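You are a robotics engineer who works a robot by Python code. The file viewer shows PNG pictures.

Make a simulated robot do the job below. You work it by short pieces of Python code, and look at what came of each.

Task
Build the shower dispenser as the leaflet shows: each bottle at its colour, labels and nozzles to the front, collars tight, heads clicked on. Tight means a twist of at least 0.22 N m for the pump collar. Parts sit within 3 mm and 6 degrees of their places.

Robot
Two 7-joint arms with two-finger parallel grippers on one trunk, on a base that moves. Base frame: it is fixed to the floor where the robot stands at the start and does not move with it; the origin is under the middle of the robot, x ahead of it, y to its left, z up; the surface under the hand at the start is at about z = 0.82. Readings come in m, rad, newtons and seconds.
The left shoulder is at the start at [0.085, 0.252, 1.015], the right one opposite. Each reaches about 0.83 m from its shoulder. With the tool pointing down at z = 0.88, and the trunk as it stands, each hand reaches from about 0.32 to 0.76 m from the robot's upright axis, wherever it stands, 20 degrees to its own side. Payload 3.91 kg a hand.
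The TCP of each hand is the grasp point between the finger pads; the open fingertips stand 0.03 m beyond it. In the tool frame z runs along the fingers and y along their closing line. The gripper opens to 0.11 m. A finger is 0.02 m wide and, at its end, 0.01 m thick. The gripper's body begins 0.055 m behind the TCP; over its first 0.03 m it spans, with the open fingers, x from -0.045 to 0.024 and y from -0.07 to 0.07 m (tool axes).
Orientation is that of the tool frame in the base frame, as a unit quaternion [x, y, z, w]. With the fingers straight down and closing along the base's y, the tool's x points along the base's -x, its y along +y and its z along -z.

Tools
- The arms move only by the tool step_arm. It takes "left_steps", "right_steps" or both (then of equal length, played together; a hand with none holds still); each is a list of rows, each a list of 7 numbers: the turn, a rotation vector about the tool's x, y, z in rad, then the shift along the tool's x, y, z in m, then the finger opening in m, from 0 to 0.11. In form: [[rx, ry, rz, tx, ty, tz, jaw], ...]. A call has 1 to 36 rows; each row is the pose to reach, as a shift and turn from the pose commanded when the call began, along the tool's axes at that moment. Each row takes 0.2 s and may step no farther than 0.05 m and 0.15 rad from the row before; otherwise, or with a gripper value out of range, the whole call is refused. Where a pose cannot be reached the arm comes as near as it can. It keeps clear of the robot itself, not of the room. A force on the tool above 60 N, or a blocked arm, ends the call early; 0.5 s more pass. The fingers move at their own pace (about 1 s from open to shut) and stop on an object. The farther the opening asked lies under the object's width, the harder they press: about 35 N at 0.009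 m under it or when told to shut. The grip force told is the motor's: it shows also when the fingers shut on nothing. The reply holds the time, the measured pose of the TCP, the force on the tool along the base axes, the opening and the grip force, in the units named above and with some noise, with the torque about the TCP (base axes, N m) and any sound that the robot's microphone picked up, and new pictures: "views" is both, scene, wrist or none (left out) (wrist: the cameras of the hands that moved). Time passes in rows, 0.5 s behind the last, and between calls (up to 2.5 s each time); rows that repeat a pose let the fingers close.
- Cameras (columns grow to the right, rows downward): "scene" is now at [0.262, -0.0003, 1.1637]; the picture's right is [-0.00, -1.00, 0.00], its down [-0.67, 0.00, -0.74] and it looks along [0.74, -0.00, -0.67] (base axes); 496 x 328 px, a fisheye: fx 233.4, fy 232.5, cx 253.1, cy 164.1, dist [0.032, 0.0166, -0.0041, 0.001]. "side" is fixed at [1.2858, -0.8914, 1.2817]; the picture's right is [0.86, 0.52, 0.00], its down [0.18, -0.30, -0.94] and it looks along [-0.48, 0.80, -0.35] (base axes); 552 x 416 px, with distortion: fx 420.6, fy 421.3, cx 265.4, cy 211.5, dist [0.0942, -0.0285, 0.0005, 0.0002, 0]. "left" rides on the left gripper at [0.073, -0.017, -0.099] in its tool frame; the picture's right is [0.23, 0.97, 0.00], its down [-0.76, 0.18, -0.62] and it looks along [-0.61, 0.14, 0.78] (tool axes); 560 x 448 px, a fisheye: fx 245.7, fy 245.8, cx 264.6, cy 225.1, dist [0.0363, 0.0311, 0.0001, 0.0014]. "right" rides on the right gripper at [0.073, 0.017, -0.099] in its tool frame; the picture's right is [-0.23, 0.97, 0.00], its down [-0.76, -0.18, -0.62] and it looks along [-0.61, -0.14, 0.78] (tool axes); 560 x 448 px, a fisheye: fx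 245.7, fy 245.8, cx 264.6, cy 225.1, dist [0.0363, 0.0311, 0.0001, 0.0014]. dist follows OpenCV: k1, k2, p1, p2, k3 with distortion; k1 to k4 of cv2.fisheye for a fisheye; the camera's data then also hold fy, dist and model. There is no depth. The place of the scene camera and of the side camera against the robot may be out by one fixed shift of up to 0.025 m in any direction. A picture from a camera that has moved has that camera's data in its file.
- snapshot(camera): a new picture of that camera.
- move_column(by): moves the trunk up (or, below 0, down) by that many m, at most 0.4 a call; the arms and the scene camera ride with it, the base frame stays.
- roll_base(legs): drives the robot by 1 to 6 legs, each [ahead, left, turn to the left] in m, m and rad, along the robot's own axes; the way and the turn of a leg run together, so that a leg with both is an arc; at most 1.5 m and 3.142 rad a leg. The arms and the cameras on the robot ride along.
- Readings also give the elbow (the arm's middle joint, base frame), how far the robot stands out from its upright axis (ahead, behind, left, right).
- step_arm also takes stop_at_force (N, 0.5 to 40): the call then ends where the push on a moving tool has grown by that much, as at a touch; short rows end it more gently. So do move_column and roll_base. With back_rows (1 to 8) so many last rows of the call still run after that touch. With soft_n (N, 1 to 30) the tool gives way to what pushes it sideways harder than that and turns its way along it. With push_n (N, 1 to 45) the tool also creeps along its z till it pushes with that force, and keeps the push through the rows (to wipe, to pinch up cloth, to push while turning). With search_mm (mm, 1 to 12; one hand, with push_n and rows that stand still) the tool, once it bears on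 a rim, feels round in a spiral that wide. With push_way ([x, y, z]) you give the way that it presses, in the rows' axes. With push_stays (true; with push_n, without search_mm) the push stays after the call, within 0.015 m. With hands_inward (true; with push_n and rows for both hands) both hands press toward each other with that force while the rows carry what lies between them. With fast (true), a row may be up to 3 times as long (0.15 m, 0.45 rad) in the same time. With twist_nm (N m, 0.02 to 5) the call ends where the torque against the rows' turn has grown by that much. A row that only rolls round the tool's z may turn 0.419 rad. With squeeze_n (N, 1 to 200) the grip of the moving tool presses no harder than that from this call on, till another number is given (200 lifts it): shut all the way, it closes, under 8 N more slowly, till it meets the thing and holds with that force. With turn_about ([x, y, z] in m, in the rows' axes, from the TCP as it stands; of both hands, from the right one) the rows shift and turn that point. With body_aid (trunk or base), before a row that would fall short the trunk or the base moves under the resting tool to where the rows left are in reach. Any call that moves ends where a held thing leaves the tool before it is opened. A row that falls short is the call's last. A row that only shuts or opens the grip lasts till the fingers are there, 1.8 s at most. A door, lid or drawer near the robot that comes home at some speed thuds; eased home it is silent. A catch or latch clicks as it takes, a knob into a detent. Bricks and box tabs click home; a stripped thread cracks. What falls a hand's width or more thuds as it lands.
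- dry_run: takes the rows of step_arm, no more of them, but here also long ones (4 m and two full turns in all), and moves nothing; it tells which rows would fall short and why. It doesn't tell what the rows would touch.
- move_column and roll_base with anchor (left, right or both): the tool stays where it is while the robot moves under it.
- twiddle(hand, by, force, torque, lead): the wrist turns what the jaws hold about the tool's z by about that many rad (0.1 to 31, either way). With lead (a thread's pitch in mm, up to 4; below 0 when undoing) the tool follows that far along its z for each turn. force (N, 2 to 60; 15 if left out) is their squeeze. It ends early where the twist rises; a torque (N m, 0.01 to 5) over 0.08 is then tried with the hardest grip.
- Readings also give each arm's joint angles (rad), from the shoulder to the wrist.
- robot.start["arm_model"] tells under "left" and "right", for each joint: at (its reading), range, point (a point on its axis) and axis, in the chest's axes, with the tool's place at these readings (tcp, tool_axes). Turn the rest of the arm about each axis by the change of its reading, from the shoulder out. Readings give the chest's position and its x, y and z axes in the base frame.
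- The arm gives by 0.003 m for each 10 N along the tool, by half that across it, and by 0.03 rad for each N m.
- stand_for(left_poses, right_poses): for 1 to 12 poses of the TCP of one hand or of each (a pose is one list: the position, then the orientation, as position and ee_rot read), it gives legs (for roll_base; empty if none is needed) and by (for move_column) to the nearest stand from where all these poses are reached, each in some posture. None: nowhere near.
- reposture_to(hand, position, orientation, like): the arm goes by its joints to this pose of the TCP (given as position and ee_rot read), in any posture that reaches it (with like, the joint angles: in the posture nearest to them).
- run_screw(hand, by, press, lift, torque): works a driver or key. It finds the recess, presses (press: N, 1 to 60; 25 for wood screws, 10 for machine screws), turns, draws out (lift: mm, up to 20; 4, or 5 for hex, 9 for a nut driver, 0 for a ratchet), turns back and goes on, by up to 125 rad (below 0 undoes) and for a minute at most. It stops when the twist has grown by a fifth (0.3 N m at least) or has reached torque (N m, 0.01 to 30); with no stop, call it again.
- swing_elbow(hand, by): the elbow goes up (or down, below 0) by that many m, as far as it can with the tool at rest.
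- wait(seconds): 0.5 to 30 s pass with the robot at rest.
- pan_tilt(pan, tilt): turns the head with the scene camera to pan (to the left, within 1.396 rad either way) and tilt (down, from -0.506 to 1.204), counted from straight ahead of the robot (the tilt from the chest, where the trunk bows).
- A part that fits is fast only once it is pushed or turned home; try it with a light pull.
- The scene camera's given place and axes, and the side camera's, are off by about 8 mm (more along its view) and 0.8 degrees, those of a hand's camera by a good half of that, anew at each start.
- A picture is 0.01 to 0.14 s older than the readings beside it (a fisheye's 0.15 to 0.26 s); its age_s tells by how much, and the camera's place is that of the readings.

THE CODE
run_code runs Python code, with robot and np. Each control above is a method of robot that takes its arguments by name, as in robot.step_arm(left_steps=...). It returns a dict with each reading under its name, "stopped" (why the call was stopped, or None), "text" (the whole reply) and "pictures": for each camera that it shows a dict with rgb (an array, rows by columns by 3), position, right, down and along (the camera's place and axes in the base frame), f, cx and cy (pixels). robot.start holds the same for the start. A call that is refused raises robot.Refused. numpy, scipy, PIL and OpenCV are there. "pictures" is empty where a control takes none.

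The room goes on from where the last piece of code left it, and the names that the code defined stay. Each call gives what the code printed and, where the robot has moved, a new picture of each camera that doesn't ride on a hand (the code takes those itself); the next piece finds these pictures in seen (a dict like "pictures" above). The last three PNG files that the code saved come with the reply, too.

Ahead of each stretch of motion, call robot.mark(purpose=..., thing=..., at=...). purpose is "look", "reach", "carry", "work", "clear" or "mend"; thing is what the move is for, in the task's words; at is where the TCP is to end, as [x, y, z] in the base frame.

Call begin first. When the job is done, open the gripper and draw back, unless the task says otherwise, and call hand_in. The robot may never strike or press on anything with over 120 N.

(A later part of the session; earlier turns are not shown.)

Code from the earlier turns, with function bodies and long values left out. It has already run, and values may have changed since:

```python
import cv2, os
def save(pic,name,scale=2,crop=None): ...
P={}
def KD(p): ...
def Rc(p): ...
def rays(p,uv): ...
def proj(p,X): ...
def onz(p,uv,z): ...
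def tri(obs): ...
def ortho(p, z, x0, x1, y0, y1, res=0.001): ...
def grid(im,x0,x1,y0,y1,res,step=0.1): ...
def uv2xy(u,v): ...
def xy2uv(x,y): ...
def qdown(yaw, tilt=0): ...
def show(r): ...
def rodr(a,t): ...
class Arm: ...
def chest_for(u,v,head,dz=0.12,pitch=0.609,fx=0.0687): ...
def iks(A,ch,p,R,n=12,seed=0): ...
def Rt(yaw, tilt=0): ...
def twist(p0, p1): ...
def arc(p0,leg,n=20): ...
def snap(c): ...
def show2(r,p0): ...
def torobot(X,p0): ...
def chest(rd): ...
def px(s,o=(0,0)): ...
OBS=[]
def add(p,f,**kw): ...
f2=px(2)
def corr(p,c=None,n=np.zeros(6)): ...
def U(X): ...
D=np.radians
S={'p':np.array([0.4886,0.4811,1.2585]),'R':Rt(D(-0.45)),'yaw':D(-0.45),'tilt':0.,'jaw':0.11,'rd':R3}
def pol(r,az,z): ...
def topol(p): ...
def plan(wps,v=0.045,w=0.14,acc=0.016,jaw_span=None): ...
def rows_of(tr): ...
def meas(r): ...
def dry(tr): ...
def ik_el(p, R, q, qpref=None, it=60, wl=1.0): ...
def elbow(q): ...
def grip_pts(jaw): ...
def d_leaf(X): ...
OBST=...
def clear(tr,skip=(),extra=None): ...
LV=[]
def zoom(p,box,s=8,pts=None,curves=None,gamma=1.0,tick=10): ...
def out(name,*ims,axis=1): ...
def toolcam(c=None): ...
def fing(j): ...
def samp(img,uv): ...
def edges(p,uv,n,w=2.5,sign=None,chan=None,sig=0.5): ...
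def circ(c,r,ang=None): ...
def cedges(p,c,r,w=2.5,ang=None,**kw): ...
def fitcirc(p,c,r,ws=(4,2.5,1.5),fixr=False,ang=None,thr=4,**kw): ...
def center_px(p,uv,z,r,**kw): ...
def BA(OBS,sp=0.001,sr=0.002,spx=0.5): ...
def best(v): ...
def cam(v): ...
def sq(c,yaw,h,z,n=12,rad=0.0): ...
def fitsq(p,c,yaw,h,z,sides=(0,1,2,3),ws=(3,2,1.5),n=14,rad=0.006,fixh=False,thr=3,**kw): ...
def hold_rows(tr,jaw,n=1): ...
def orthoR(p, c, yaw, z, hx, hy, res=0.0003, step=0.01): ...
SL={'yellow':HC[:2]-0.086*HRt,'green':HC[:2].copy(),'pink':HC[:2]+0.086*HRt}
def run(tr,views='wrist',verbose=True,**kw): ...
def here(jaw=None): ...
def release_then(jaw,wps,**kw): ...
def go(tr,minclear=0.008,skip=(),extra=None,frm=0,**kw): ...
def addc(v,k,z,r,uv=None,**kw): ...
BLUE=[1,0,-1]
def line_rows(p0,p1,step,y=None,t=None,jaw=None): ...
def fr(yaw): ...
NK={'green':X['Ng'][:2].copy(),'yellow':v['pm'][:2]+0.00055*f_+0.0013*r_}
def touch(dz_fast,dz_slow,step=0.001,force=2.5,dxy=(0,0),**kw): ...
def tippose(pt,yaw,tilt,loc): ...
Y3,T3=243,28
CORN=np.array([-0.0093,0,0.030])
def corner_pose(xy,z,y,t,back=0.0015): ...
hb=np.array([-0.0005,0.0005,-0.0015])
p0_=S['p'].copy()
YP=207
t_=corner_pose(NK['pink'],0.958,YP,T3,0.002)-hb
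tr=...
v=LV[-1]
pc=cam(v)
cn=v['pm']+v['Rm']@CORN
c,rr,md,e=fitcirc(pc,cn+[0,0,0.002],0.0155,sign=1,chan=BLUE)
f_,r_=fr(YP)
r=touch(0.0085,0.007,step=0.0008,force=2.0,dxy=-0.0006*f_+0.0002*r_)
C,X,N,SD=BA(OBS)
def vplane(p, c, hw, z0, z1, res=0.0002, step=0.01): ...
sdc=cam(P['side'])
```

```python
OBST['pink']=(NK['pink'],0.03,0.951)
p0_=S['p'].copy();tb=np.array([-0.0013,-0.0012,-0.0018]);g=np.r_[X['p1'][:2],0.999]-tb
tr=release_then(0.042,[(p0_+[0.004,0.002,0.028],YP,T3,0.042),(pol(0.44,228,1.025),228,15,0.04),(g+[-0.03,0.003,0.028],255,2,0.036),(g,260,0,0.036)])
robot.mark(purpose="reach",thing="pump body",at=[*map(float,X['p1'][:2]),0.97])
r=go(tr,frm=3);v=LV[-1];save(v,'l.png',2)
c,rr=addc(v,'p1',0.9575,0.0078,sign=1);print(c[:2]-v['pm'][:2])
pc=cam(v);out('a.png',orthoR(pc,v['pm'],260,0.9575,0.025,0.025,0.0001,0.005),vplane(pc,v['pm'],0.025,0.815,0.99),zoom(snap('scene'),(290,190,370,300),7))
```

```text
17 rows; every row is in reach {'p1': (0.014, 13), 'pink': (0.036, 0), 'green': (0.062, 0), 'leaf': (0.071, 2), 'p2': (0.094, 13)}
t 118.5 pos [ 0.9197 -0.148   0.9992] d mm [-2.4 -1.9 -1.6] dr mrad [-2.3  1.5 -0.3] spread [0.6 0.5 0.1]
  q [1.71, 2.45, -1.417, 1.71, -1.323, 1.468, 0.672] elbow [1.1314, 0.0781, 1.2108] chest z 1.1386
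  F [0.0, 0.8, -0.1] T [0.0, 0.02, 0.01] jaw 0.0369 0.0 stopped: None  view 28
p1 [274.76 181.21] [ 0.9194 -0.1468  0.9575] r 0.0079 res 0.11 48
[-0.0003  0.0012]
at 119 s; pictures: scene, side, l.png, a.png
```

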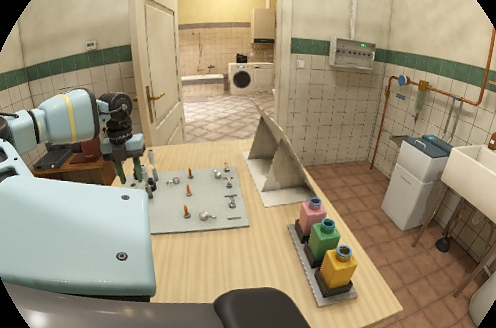

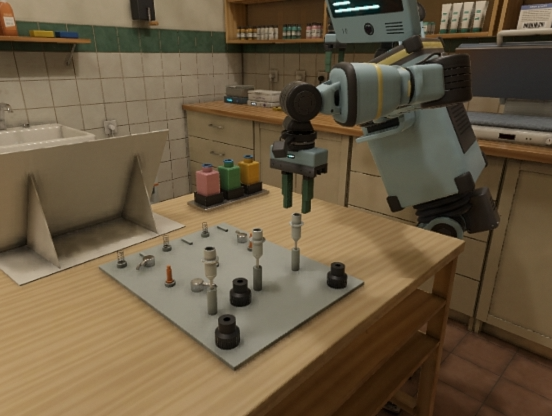

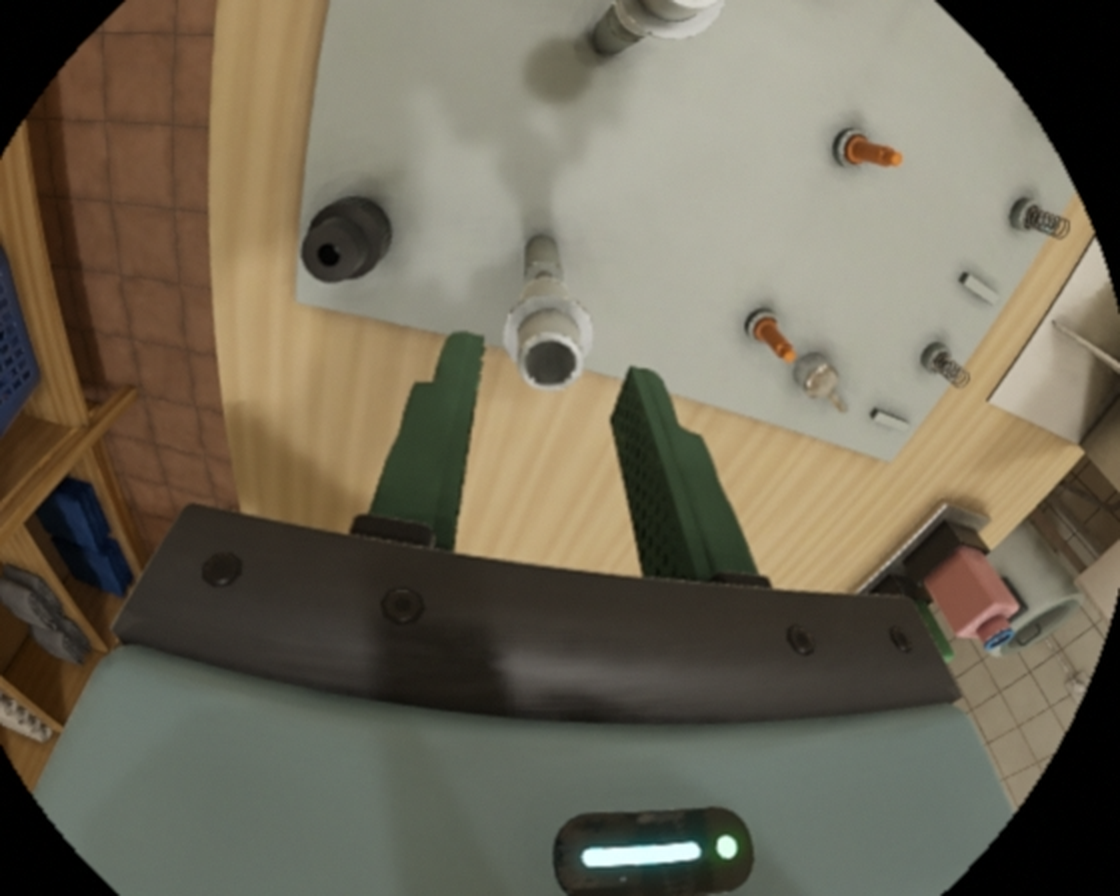

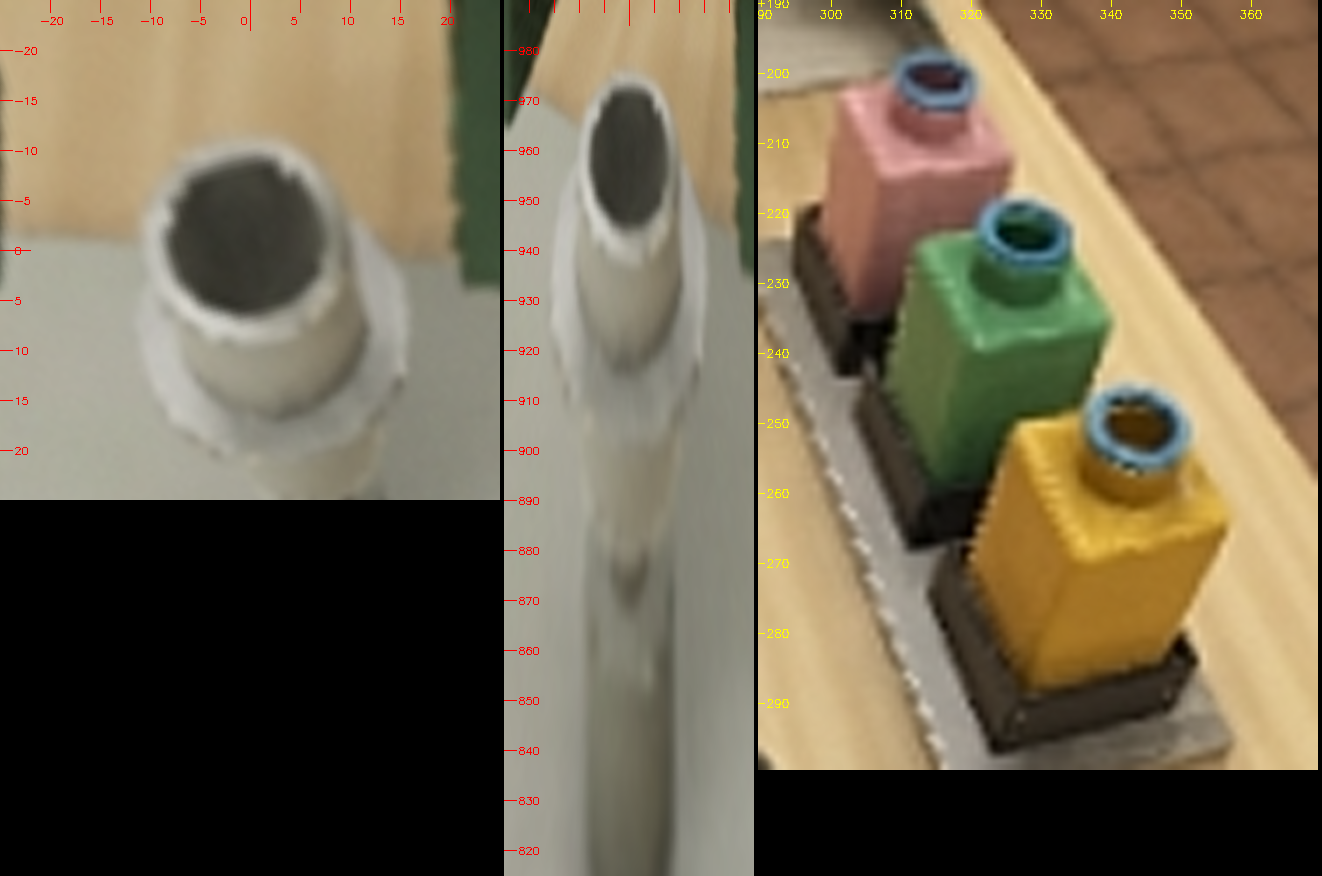

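```python
add(v,f2,c1=(328,255),k2=(896,159),k1=(789,356),g2=(1060,228),g1=(959,378),tNL=(888,462),tFL=(296,302))
g=S['p']+np.r_[c[:2]-v['pm'][:2],0.9705-v['pm'][2]]
tr=plan([(g,260,0,0.036)],v=0.015,acc=0.01);tr=hold_rows(hold_rows(tr,0.036),0.0,1)
r=go(tr,skip=['p1'],squeeze_n=15);v=LV[-1]
out('a.png',zoom(v,(225,100,335,230),7))
del OBST['p1'];OBST['post1']=(X['p1'][:2],0.009,0.879)
PUMP=np.array([[0,0,z] for z in(0.06,0.08,0.1,0.12,0.1415)])
p0_=S['p'].copy();hb=np.array([-0.0005,0.0003,-0.0015]);t_=np.r_[NK['yellow'],1.103]-hb
for zz in (1.06,1.08):
  tr=plan([(p0_+[0,0,0.03],260,0,0),(p0_+[0,0,0.066],260,0,0),(pol(0.41,250,1.05),245,0,0),(pol(0.35,220,zz),220,0,0),(pol(0.34,196,1.105),202,0,0),(t_,200,0,0)])
  print(len(tr),dry(tr),clear(tr[4:],extra=PUMP))
```

```text
6 rows; every row is in reach {'c1': (0.089, 4), 'p2': (0.092, 5), 'tray': (0.116, 3), 'k1': (0.127, 4), 'c2': (0.159, 5)}
t 120.7 pos [ 0.9188 -0.1462  0.9707] d mm [-3.  -1.4 -1.4] dr mrad [-1.5  0.5 -2.7] spread [1.  0.3 0.3]
  q [1.747, 2.438, -1.494, 1.73, -1.361, 1.415, 0.686] elbow [1.1316, 0.0732, 1.1997] chest z 1.1389
  F [-0.6, 0.8, -0.1] T [-0.03, 0.04, -0.02] jaw 0.0202 11.9 stopped: None {'left_mean force': [0.0, 0.06, 0.13]} view 29
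19 every row is in reach {'yellow': (0.012, 12), 'k1': (0.045, 1), 'green': (0.055, 12), 'h1': (0.072, 2), 'z1': (0.078, 3)}
19 every row is in reach {'yellow': (0.012, 12), 'k1': (0.044, 1), 'green': (0.055, 12), 'h1': (0.073, 2), 'tray': (0.079, 0)}
at 121 s; pictures: scene, side, a.png
```

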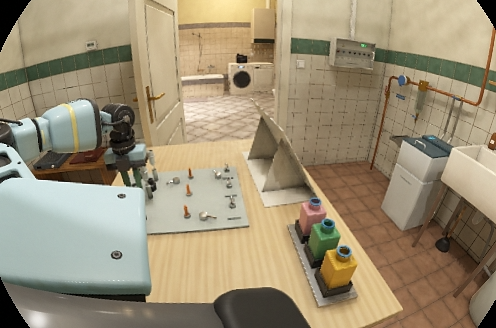

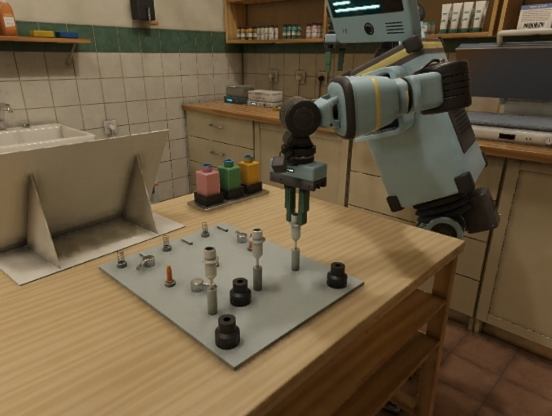

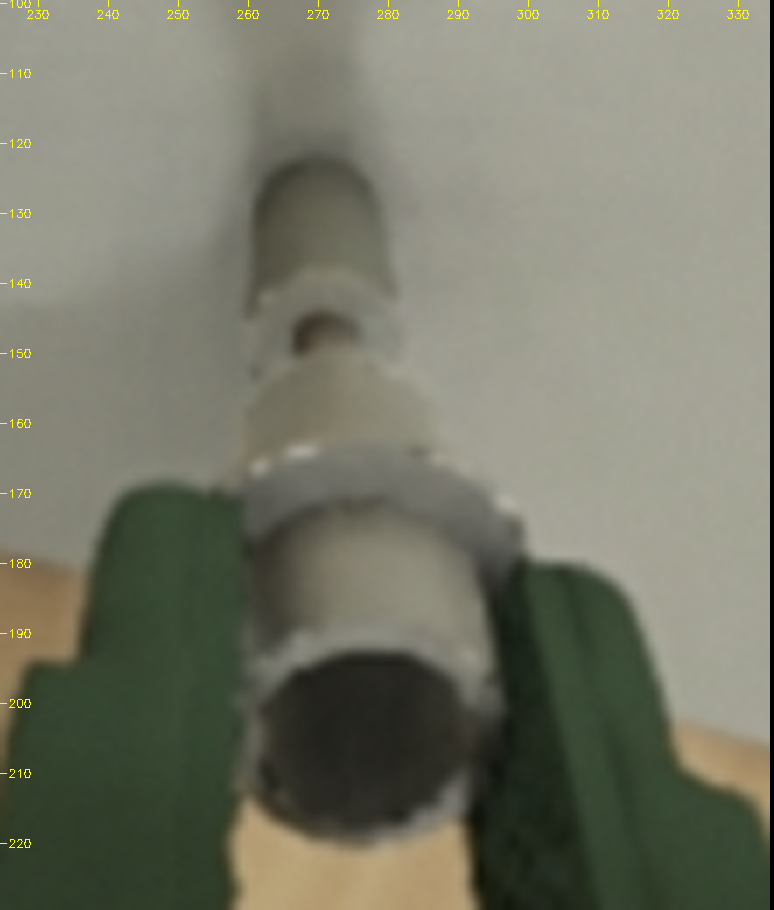

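```python
tr=plan([(p0_+[0,0,0.04],260,0,0),(p0_+[0,0,0.082],260,0,0),(pol(0.41,252,1.075),246,0,0),(pol(0.35,220,1.085),220,0,0),(pol(0.345,196,1.107),202,0,0),(t_,200,0,0)],v=0.038,acc=0.012)
robot.mark(purpose="carry",thing="pump body",at=[*map(float,NK['yellow']),0.986])
r=go(tr,frm=4,extra=PUMP);v=LV[-1];save(v,'l.png',2)
pc=cam(v)
axis=v['pm']+np.array([[0,0,z] for z in np.linspace(0.013,0.1415,14)])@v['Rm'].T
out('a.png',zoom(v,(235,95,315,225),7,curves=[proj(pc,axis),proj(pc,circ(np.r_[NK['yellow'],0.950],0.0155))]),zoom(snap('scene'),(290,150,390,300),6),zoom(snap('side'),(190,100,290,200),6))
```

```text
22 rows; every row is in reach {'yellow': (0.012, 16), 'green': (0.053, 14), 'post1': (0.059, 0), 'k1': (0.07, 2), 'h1': (0.099, 3)}
t 125.8 pos [0.5258 0.261  1.1033] d mm [-1.8  0.1 -1.2] dr mrad [-1.1 -0.4 -3.9] spread [0.3 0.7 0.4]
  q [0.035, 2.358, 0.581, 1.904, -0.908, 1.353, 1.012] elbow [0.778, 0.0939, 1.3451] chest z 1.1387
  F [0.6, 0.0, -0.3] T [-0.03, -0.04, 0.0] jaw 0.0197 13.4 stopped: None  view 30
at 126 s; pictures: scene, side, l.png, a.png
```

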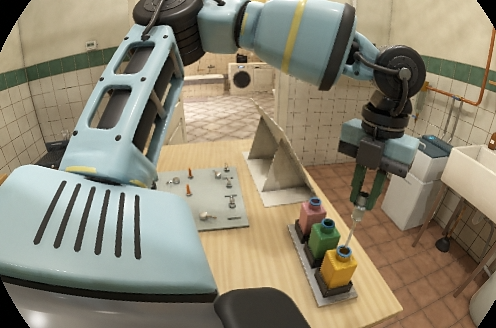

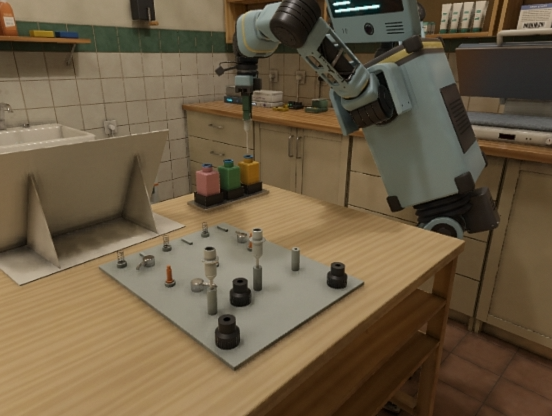

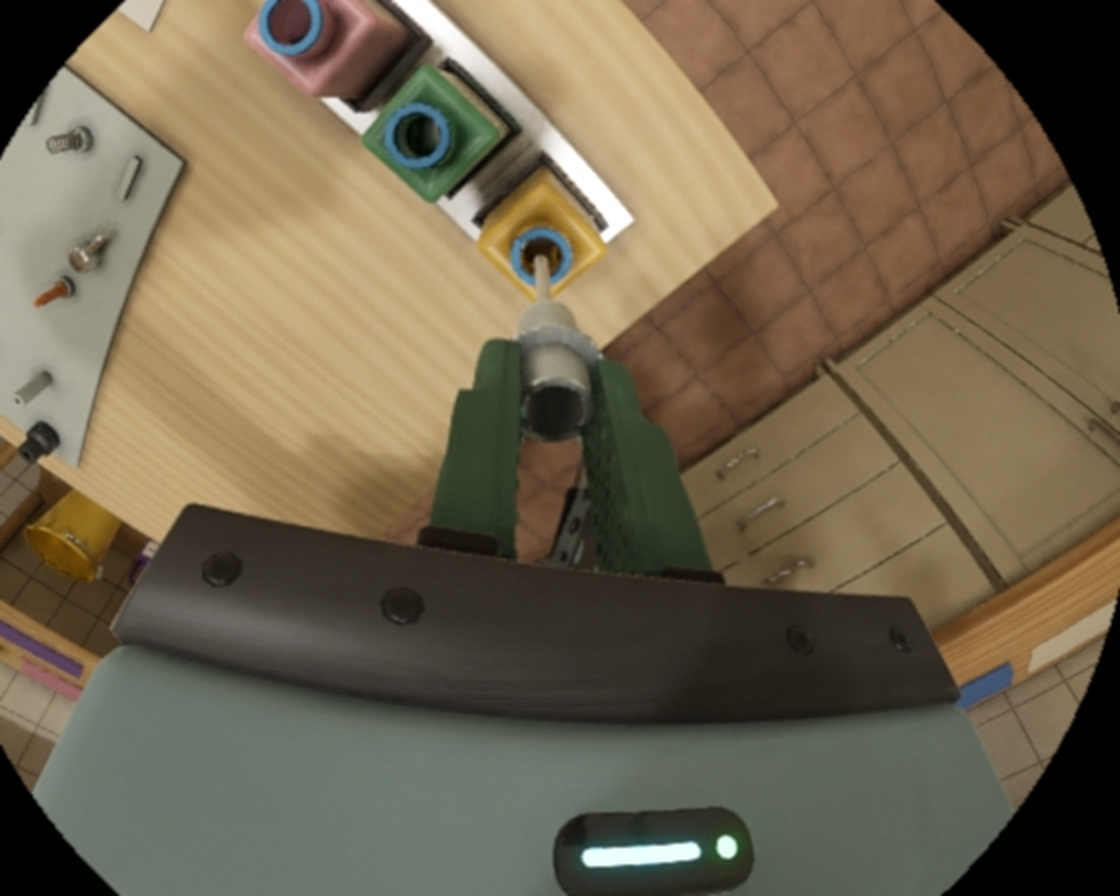

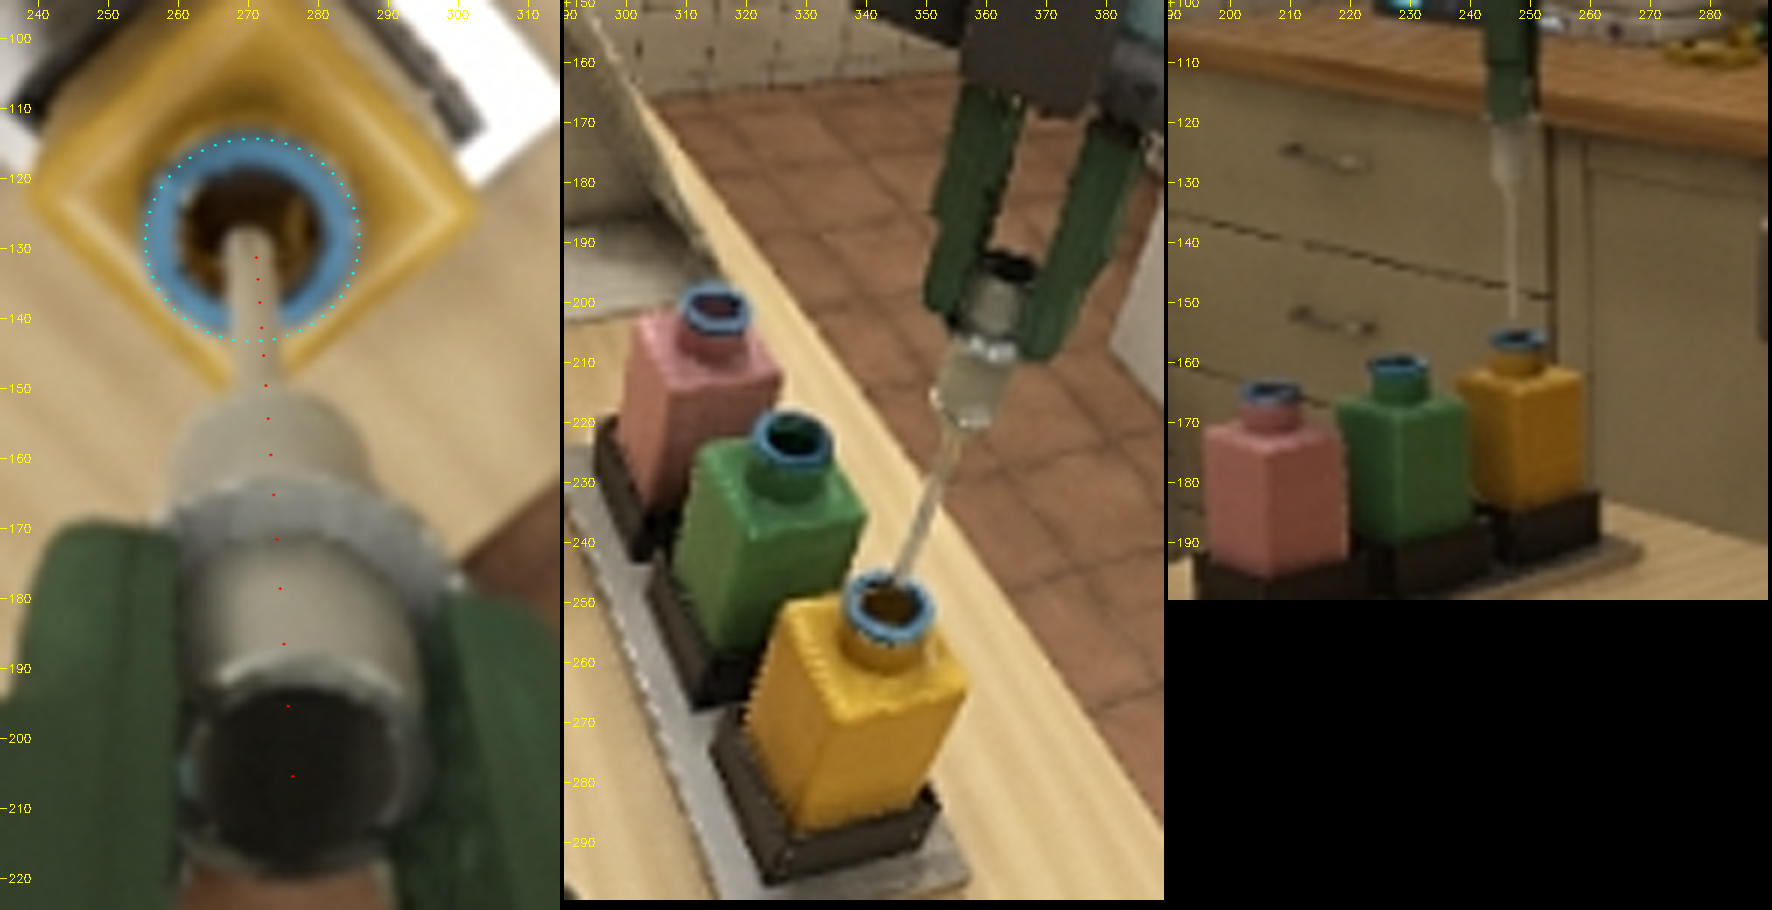

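```python
def ringpos(v,c0,z=0.949,ang=None):
    c,rr,md,e=fitcirc(cam(v),np.r_[np.array(c0)[:2],z],0.0156,sign=1,chan=BLUE,ang=ang,thr=12);print('ring',c,'r %.4f res %.2f n %d'%(rr,md,len(e)));return c
RG={k:ringpos(v,NK[k])[:2] for k in NK};print({k:(RG[k]-NK[k])*1e3 for k in NK})
d=RG['yellow']-v['pm'][:2];print(d)
tr=plan([(S['p']+np.r_[d,-0.02],200,0,0),(S['p']+np.r_[d,1.030-v['pm'][2]],200,0,0)],v=0.025,acc=0.012)
r=run(tr);v=LV[-1];pc=cam(v)
c=ringpos(v,RG['yellow'],ang=D(200)+np.linspace(-2.0,2.0,40));print((c[:2]-v['pm'][:2])@np.array(fr(200)).T)
def incirc(v,z,r): return proj(cam(v),v['pm']+circ([0,0,z],r)@v['Rm'].T)
out('a.png',zoom(v,(235,115,315,225),8,curves=[incirc(v,0.064,0.0104),incirc(v,0.013,0.0079),proj(pc,circ(c,0.0156))]))
```

```text
ring [0.5051 0.1775 0.949 ] r 0.0157 res 0.09 n 48
ring [0.527  0.2606 0.949 ] r 0.0158 res 0.07 n 45
ring [0.4831 0.0975 0.949 ] r 0.0159 res 0.08 n 31
{'green': array([ 0.2426, -1.087 ]), 'yellow': array([-0.0773, -0.5818]), 'pink': array([ 1.051 , -0.5652])}
[ 0.0012 -0.0003]
t 127.3 pos [0.5277 0.2608 1.0295] d mm [-1.1  0.3 -1.7] dr mrad [-2.2 -1.5 -3.9] spread [0.5 0.2 0.5]
  q [-0.066, 2.337, 0.524, 2.0, -1.028, 1.189, 1.079] elbow [0.7623, 0.0837, 1.3189] chest z 1.1377
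  F [0.0, -0.5, 0.5] T [0.01, 0.04, -0.01] jaw 0.0197 14.0 stopped: None  view 31
ring [0.5268 0.2596 0.949 ] r 0.0154 res 0.16 n 39
[0.0012 0.0008]
at 127 s; pictures: scene, side, a.png
```

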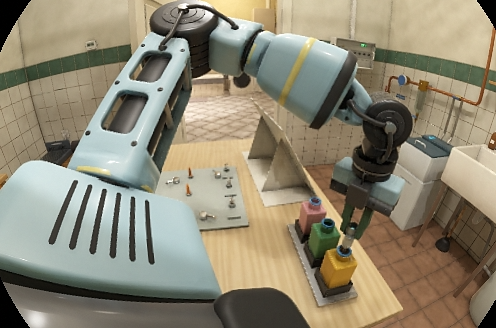

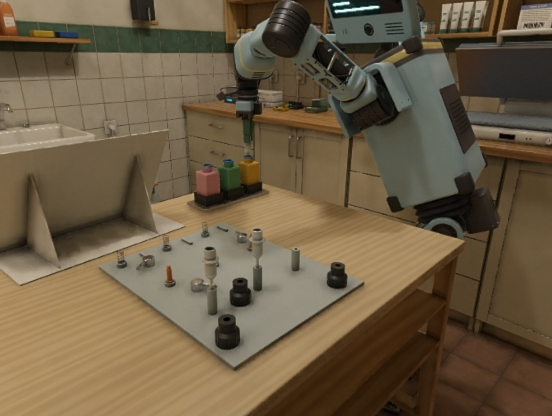

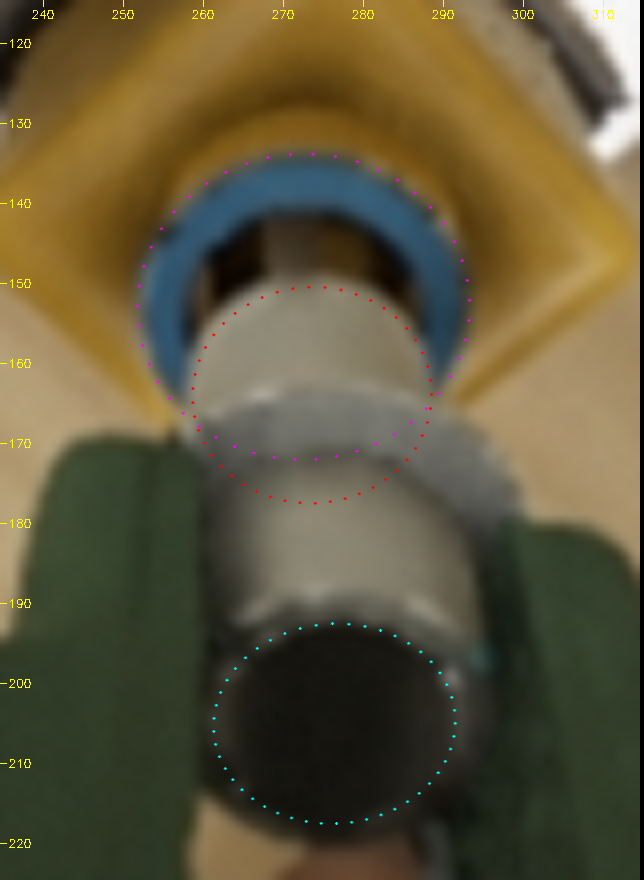

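```python
def insert(dxy,z_first,z_slow,z_end,force=5,v=0.005,step=0.001,**kw):
    # heights are measured TCP heights
    zc=S['p'][2]-S['pm'][2];xy=S['p'][:2]+dxy;y,t=np.degrees(S['yaw']),np.degrees(S['tilt'])
    g=np.r_[xy,z_slow+zc]
    tr=plan([(np.r_[xy,z_first+zc],y,t,S['jaw']),(g,y,t,S['jaw'])],v=v,acc=0.005)+line_rows(g,np.r_[xy,z_end+zc],step)
    return run(tr,stop_at_force=force,**kw)
f_,r_=fr(200)
r=insert(0.0006*f_+0.0004*r_,1.024,0.989,0.982);v=LV[-1]
out('a.png',zoom(v,(235,135,315,225),7),zoom(snap('scene'),(310,210,380,290),8),zoom(snap('side'),(225,130,275,180),12))
```

```text
t 131.3 pos [0.5277 0.2608 0.9862] d mm [-0.7  0.8  2.5] dr mrad [-1.1 -2.1 -4.2] spread [0.9 0.7 0.4]
  q [-0.143, 2.344, 0.483, 2.028, -1.101, 1.082, 1.112] elbow [0.7468, 0.0876, 1.3131] chest z 1.1377
  F [0.0, 1.0, 0.2] T [0.04, -0.02, 0.0] jaw 0.0197 12.8 stopped: stopped in row 17 (left hand): the force on the tool changed by as much as was asked; the commanded pose now lies on the row's line, as far along as the tool got  view 32
at 131 s; pictures: scene, side, a.png
```

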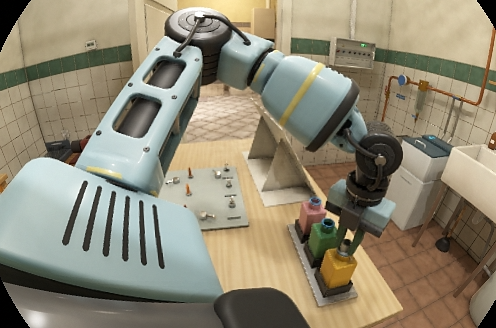

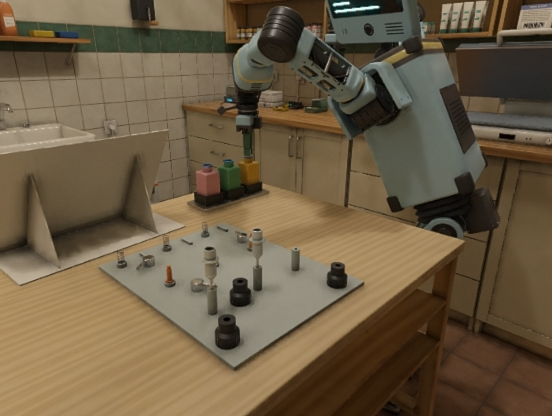

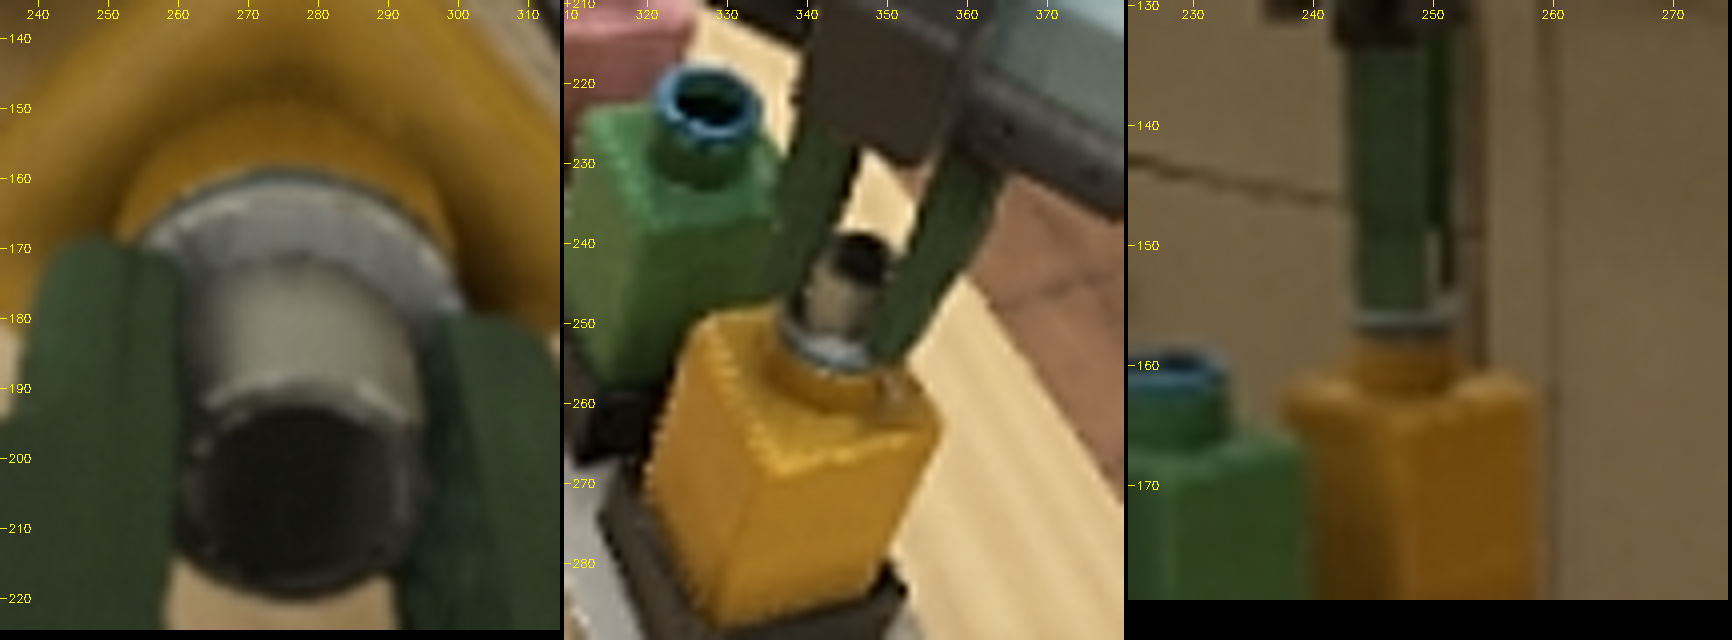

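```python
OBST['yellow']=(SL['yellow'],0.038,0.932);OBST['Py']=(NK['yellow'],0.016,0.975)
p0_=S['p'].copy();tb=np.array([-0.002,-0.0015,-0.0016]);g=np.r_[X['p2'][:2],0.999]-tb
tr=release_then(0.034,[(p0_+[0,0,0.036],200,0,0.036),(pol(0.38,212,1.04),218,0,0.036),(pol(0.48,250,1.035),250,0,0.036),(g+[-0.008,0.012,0.016],260,0,0.036),(g,260,0,0.036)])
robot.mark(purpose="reach",thing="pump body",at=[*map(float,X['p2'][:2]),0.97])
r=go(tr,frm=4);v=LV[-1];save(v,'l.png',2)
c,rr=addc(v,'p2',0.9575,0.0078,sign=1);print(c[:2]-v['pm'][:2])
```

```text
20 rows; every row is in reach {'p2': (0.014, 15), 'Py': (0.051, 0), 'green': (0.058, 0), 'yellow': (0.078, 0), 'leaf': (0.084, 3)}
t 136.0 pos [ 0.8941 -0.2594  0.9978] d mm [-1.6 -1.  -2.8] dr mrad [ 4.1  1.6 -1.6] spread [0.2 0.4 0.9]
  q [1.323, 2.145, -1.391, 1.1, -1.018, 1.365, 0.335] elbow [1.021, 0.0195, 1.2374] chest z 1.1374
  F [1.2, -0.8, 0.1] T [-0.01, 0.0, -0.02] jaw 0.0359 0.0 stopped: None  view 33
p2 [273.14 178.76] [ 0.895  -0.2604  0.9575] r 0.0078 res 0.14 48
[ 0.0009 -0.001 ]
at 136 s; pictures: scene, side, l.png
```

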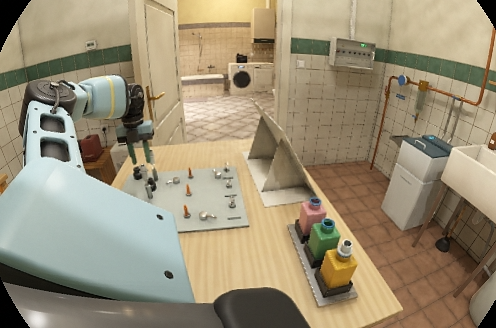

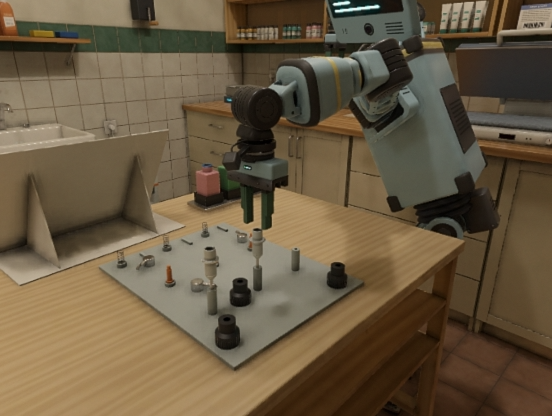

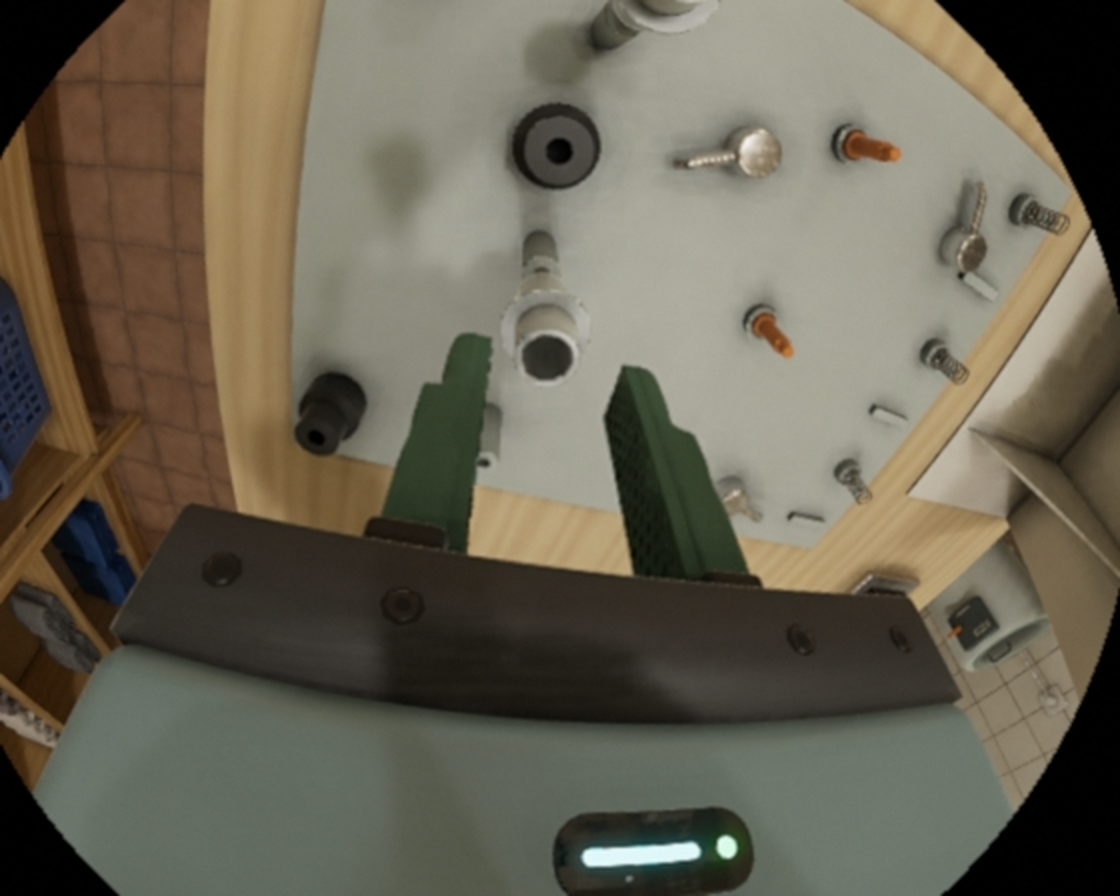

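```python
add(v,f2,c1=(316,438),c2=(560,150),k3=(894,154),k2=(787,351),g3=(1060,224),g2=(957,374),h2=(759,153),h3=(970,252),z2=(678,164),z3=(982,186))
g=S['p']+np.r_[c[:2]-v['pm'][:2],0.9705-v['pm'][2]]
tr=plan([(g,260,0,0.036)],v=0.015,acc=0.01);tr=hold_rows(hold_rows(tr,0.036),0.0,1)
r=go(tr,skip=['p2'],squeeze_n=15);v=LV[-1];save(v,'b.png',4,(225,100,335,230));zpick=v['pm'][2]
assert 0.018<r['left_gripper_width']<0.022
del OBST['p2'];OBST['post2']=(X['p2'][:2],0.009,0.879)
p0_=S['p'].copy();hb=np.array([-0.0013,0.0002,-0.0015]);t_=np.r_[RG['green'],1.103]-hb
tr=plan([(p0_+[0,0,0.04],260,0,0),(p0_+[0,0,0.082],260,0,0),(pol(0.50,258,1.075),250,0,0),(pol(0.39,228,1.09),225,0,0),(pol(0.39,205,1.109),208,0,0),(t_,205,0,0)],v=0.038,acc=0.012)
robot.mark(purpose="carry",thing="pump body",at=[*map(float,NK['green']),0.986])
r=go(tr,frm=4,extra=PUMP);v=LV[-1];save(v,'l.png',2)
pc=cam(v);c=ringpos(v,RG['green']);print(c[:2]-v['pm'][:2])
axis=v['pm']+np.array([[0,0,z] for z in np.linspace(0.013,0.1415,14)])@v['Rm'].T
out('a.png',zoom(v,(235,95,315,225),7,curves=[proj(pc,axis),proj(pc,circ(c,0.0155))]),zoom(snap('scene'),(290,150,390,300),6),zoom(snap('side'),(190,100,290,200),6))
```

```text
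6 rows; every row is in reach {'c2': (0.077, 5), 'p3': (0.093, 5), 'z2': (0.112, 3), 'post1': (0.115, 5), 'tray': (0.117, 3)}
t 138.4 pos [ 0.8947 -0.261   0.9707] d mm [-2.  -1.7 -2.7] dr mrad [ 1.5  0.9 -1.1] spread [0.4 0.2 0.6]
  q [1.37, 2.119, -1.461, 1.105, -1.033, 1.316, 0.339] elbow [1.0188, 0.015, 1.224] chest z 1.1369
  F [-0.4, -0.5, -0.6] T [-0.01, 0.0, 0.0] jaw 0.0203 12.2 stopped: None {'left_mean force': [-0.09, -0.06, -0.1]} view 34
22 rows; every row is in reach {'green': (0.012, 17), 'pink': (0.054, 16), 'yellow': (0.058, 17), 'post2': (0.06, 0), 'Py': (0.07, 17)}
t 143.2 pos [0.5056 0.1778 1.1014] d mm [-0.8  0.5 -3.1] dr mrad [-0.4  4.1  0.9] spread [0.3 0.7 0.4]
  q [0.122, 2.358, 0.326, 1.752, -0.866, 1.328, 0.815] elbow [0.799, 0.0875, 1.3455] chest z 1.1371
  F [0.5, 0.0, 0.1] T [-0.02, -0.03, 0.02] jaw 0.0199 14.2 stopped: None  view 35
ring [0.5045 0.1788 0.949 ] r 0.0157 res 0.08 n 44
[-0.0011  0.0011]
at 143 s; pictures: scene, side, b.png, l.png, a.png
```

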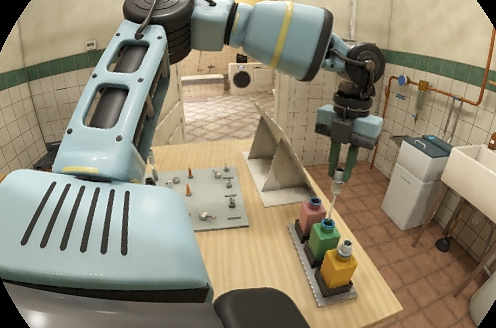

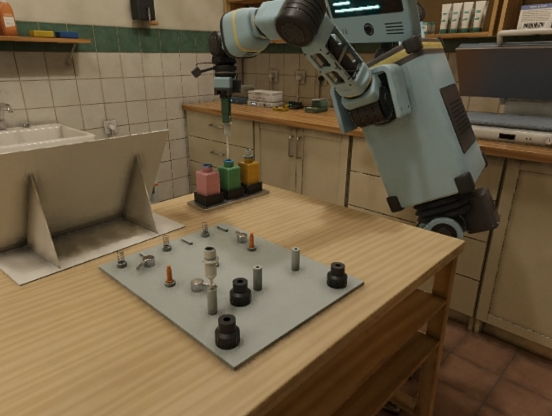

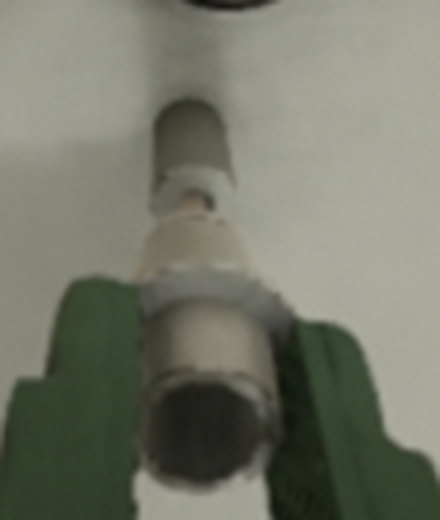

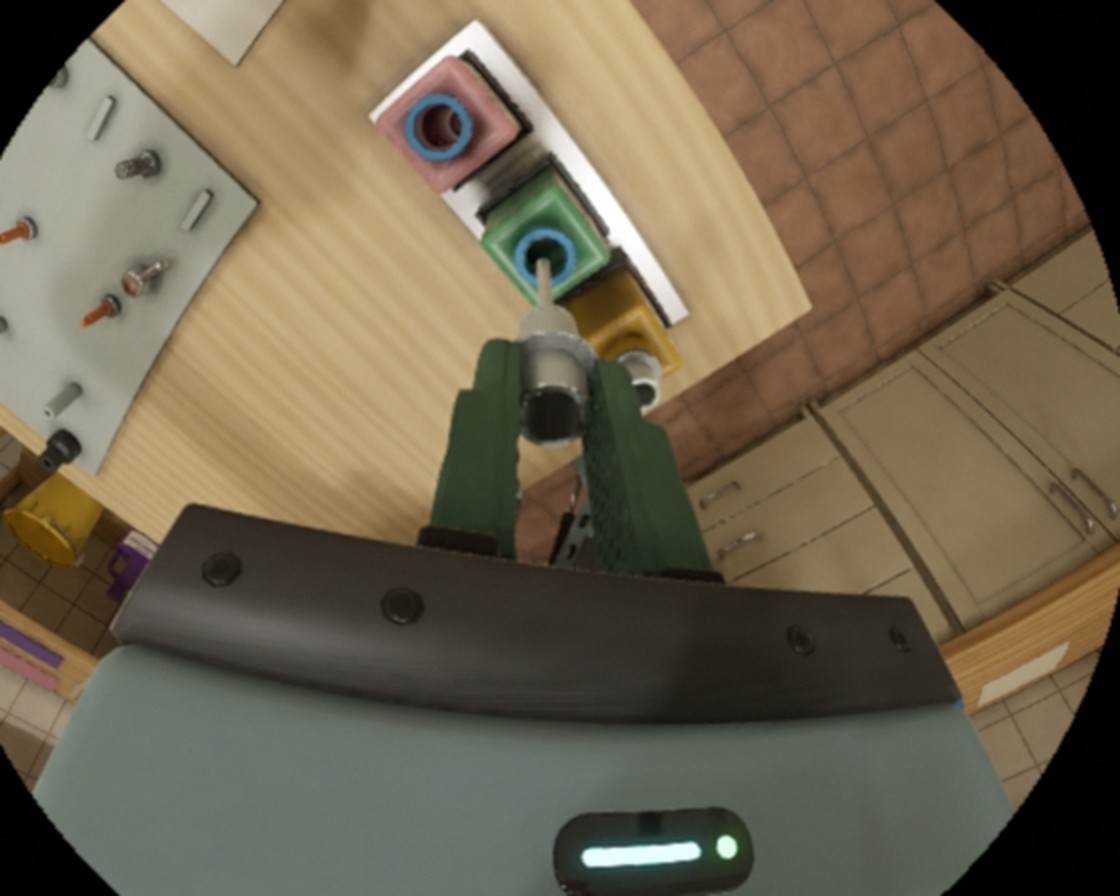

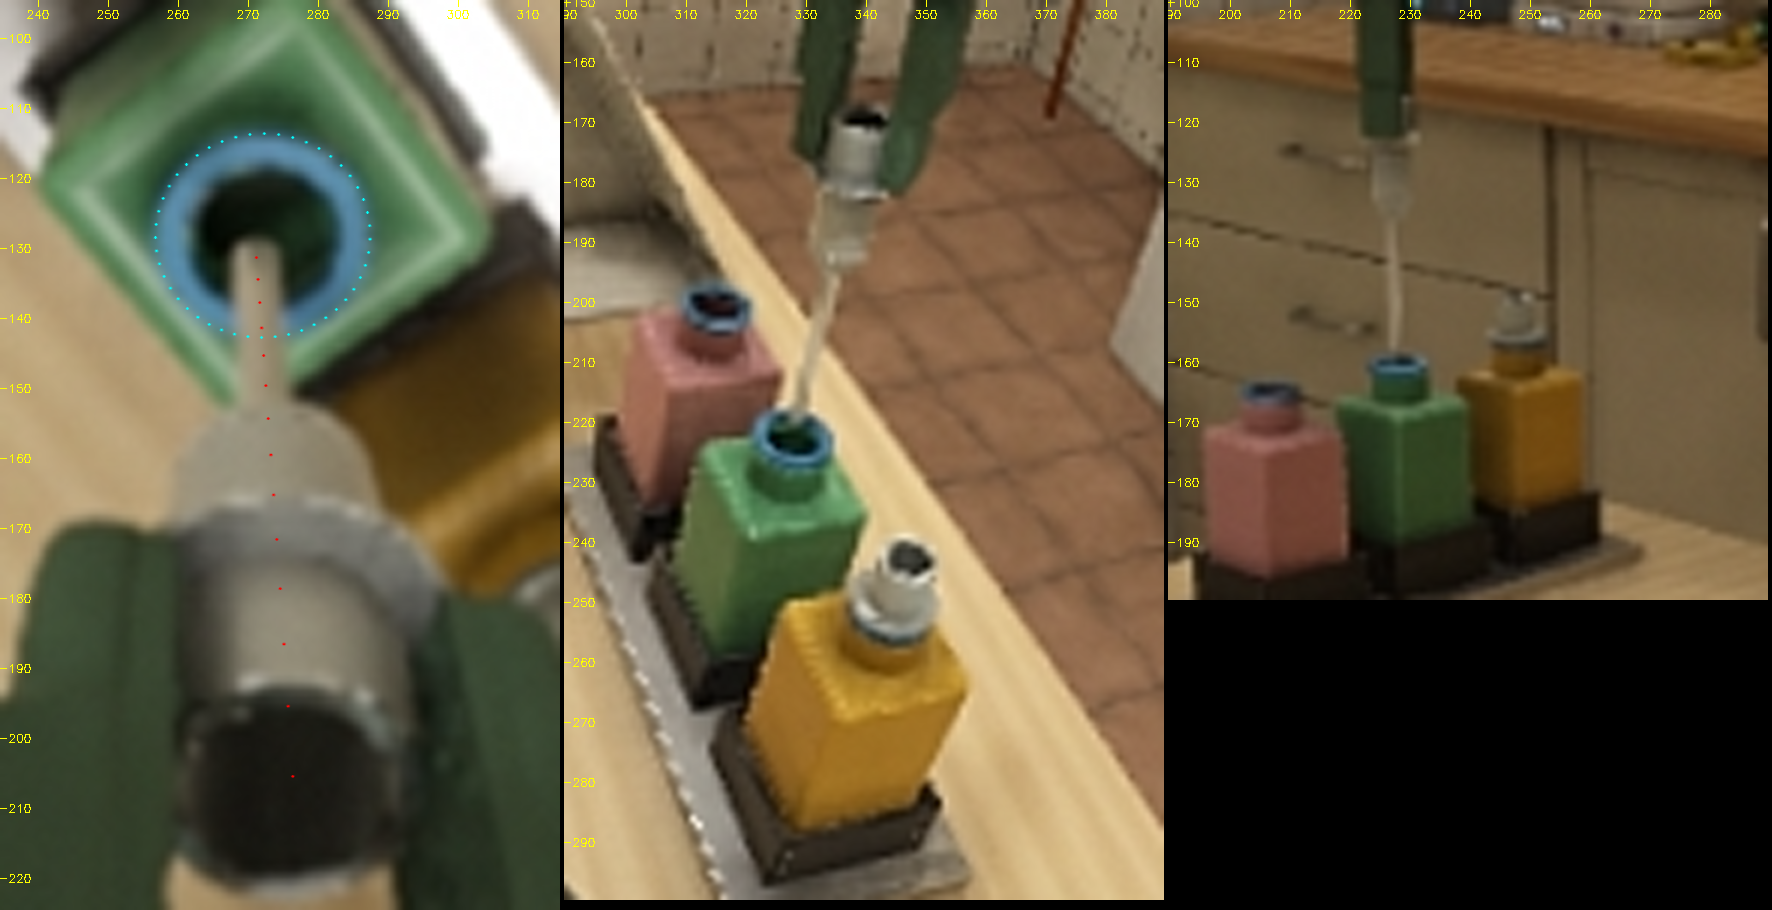

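```python
RG['pink']=ringpos(v,RG['pink'])[:2]
f_,r_=fr(205);d=c[:2]-(v['pm']+v['Rm']@[-0.0007,0,0.15])[:2];print(d)
tr=plan([(S['p']+np.r_[d,-0.02],205,0,0),(S['p']+np.r_[d,1.030-v['pm'][2]],205,0,0)],v=0.025,acc=0.012)
r=run(tr);v=LV[-1];pc=cam(v)
c=ringpos(v,RG['green'],ang=D(205)+np.linspace(-2.0,2.0,40));print((c[:2]-(v['pm']+v['Rm']@[0,0,0.08])[:2])@np.array(fr(205)).T)
out('a.png',zoom(v,(235,115,315,225),8,curves=[incirc(v,0.064,0.0104),incirc(v,0.013,0.0079),proj(pc,circ(c,0.0156))]))
```

```text
ring [0.4828 0.0992 0.949 ] r 0.0155 res 0.07 n 48
[-0.0011  0.0008]
t 144.7 pos [0.5048 0.1777 1.0303] d mm [-0.5 -0.4 -2.8] dr mrad [-0.2  4.5  1. ] spread [0.1 0.3 0.4]
  q [0.023, 2.335, 0.279, 1.836, -0.951, 1.155, 0.866] elbow [0.7768, 0.0821, 1.3274] chest z 1.1371
  F [0.6, -0.1, -0.6] T [-0.02, 0.0, 0.03] jaw 0.0199 13.6 stopped: None  view 36
ring [0.5053 0.177  0.949 ] r 0.0154 res 0.11 n 37
[-0.0005  0.001 ]
at 145 s; pictures: scene, side, a.png
```

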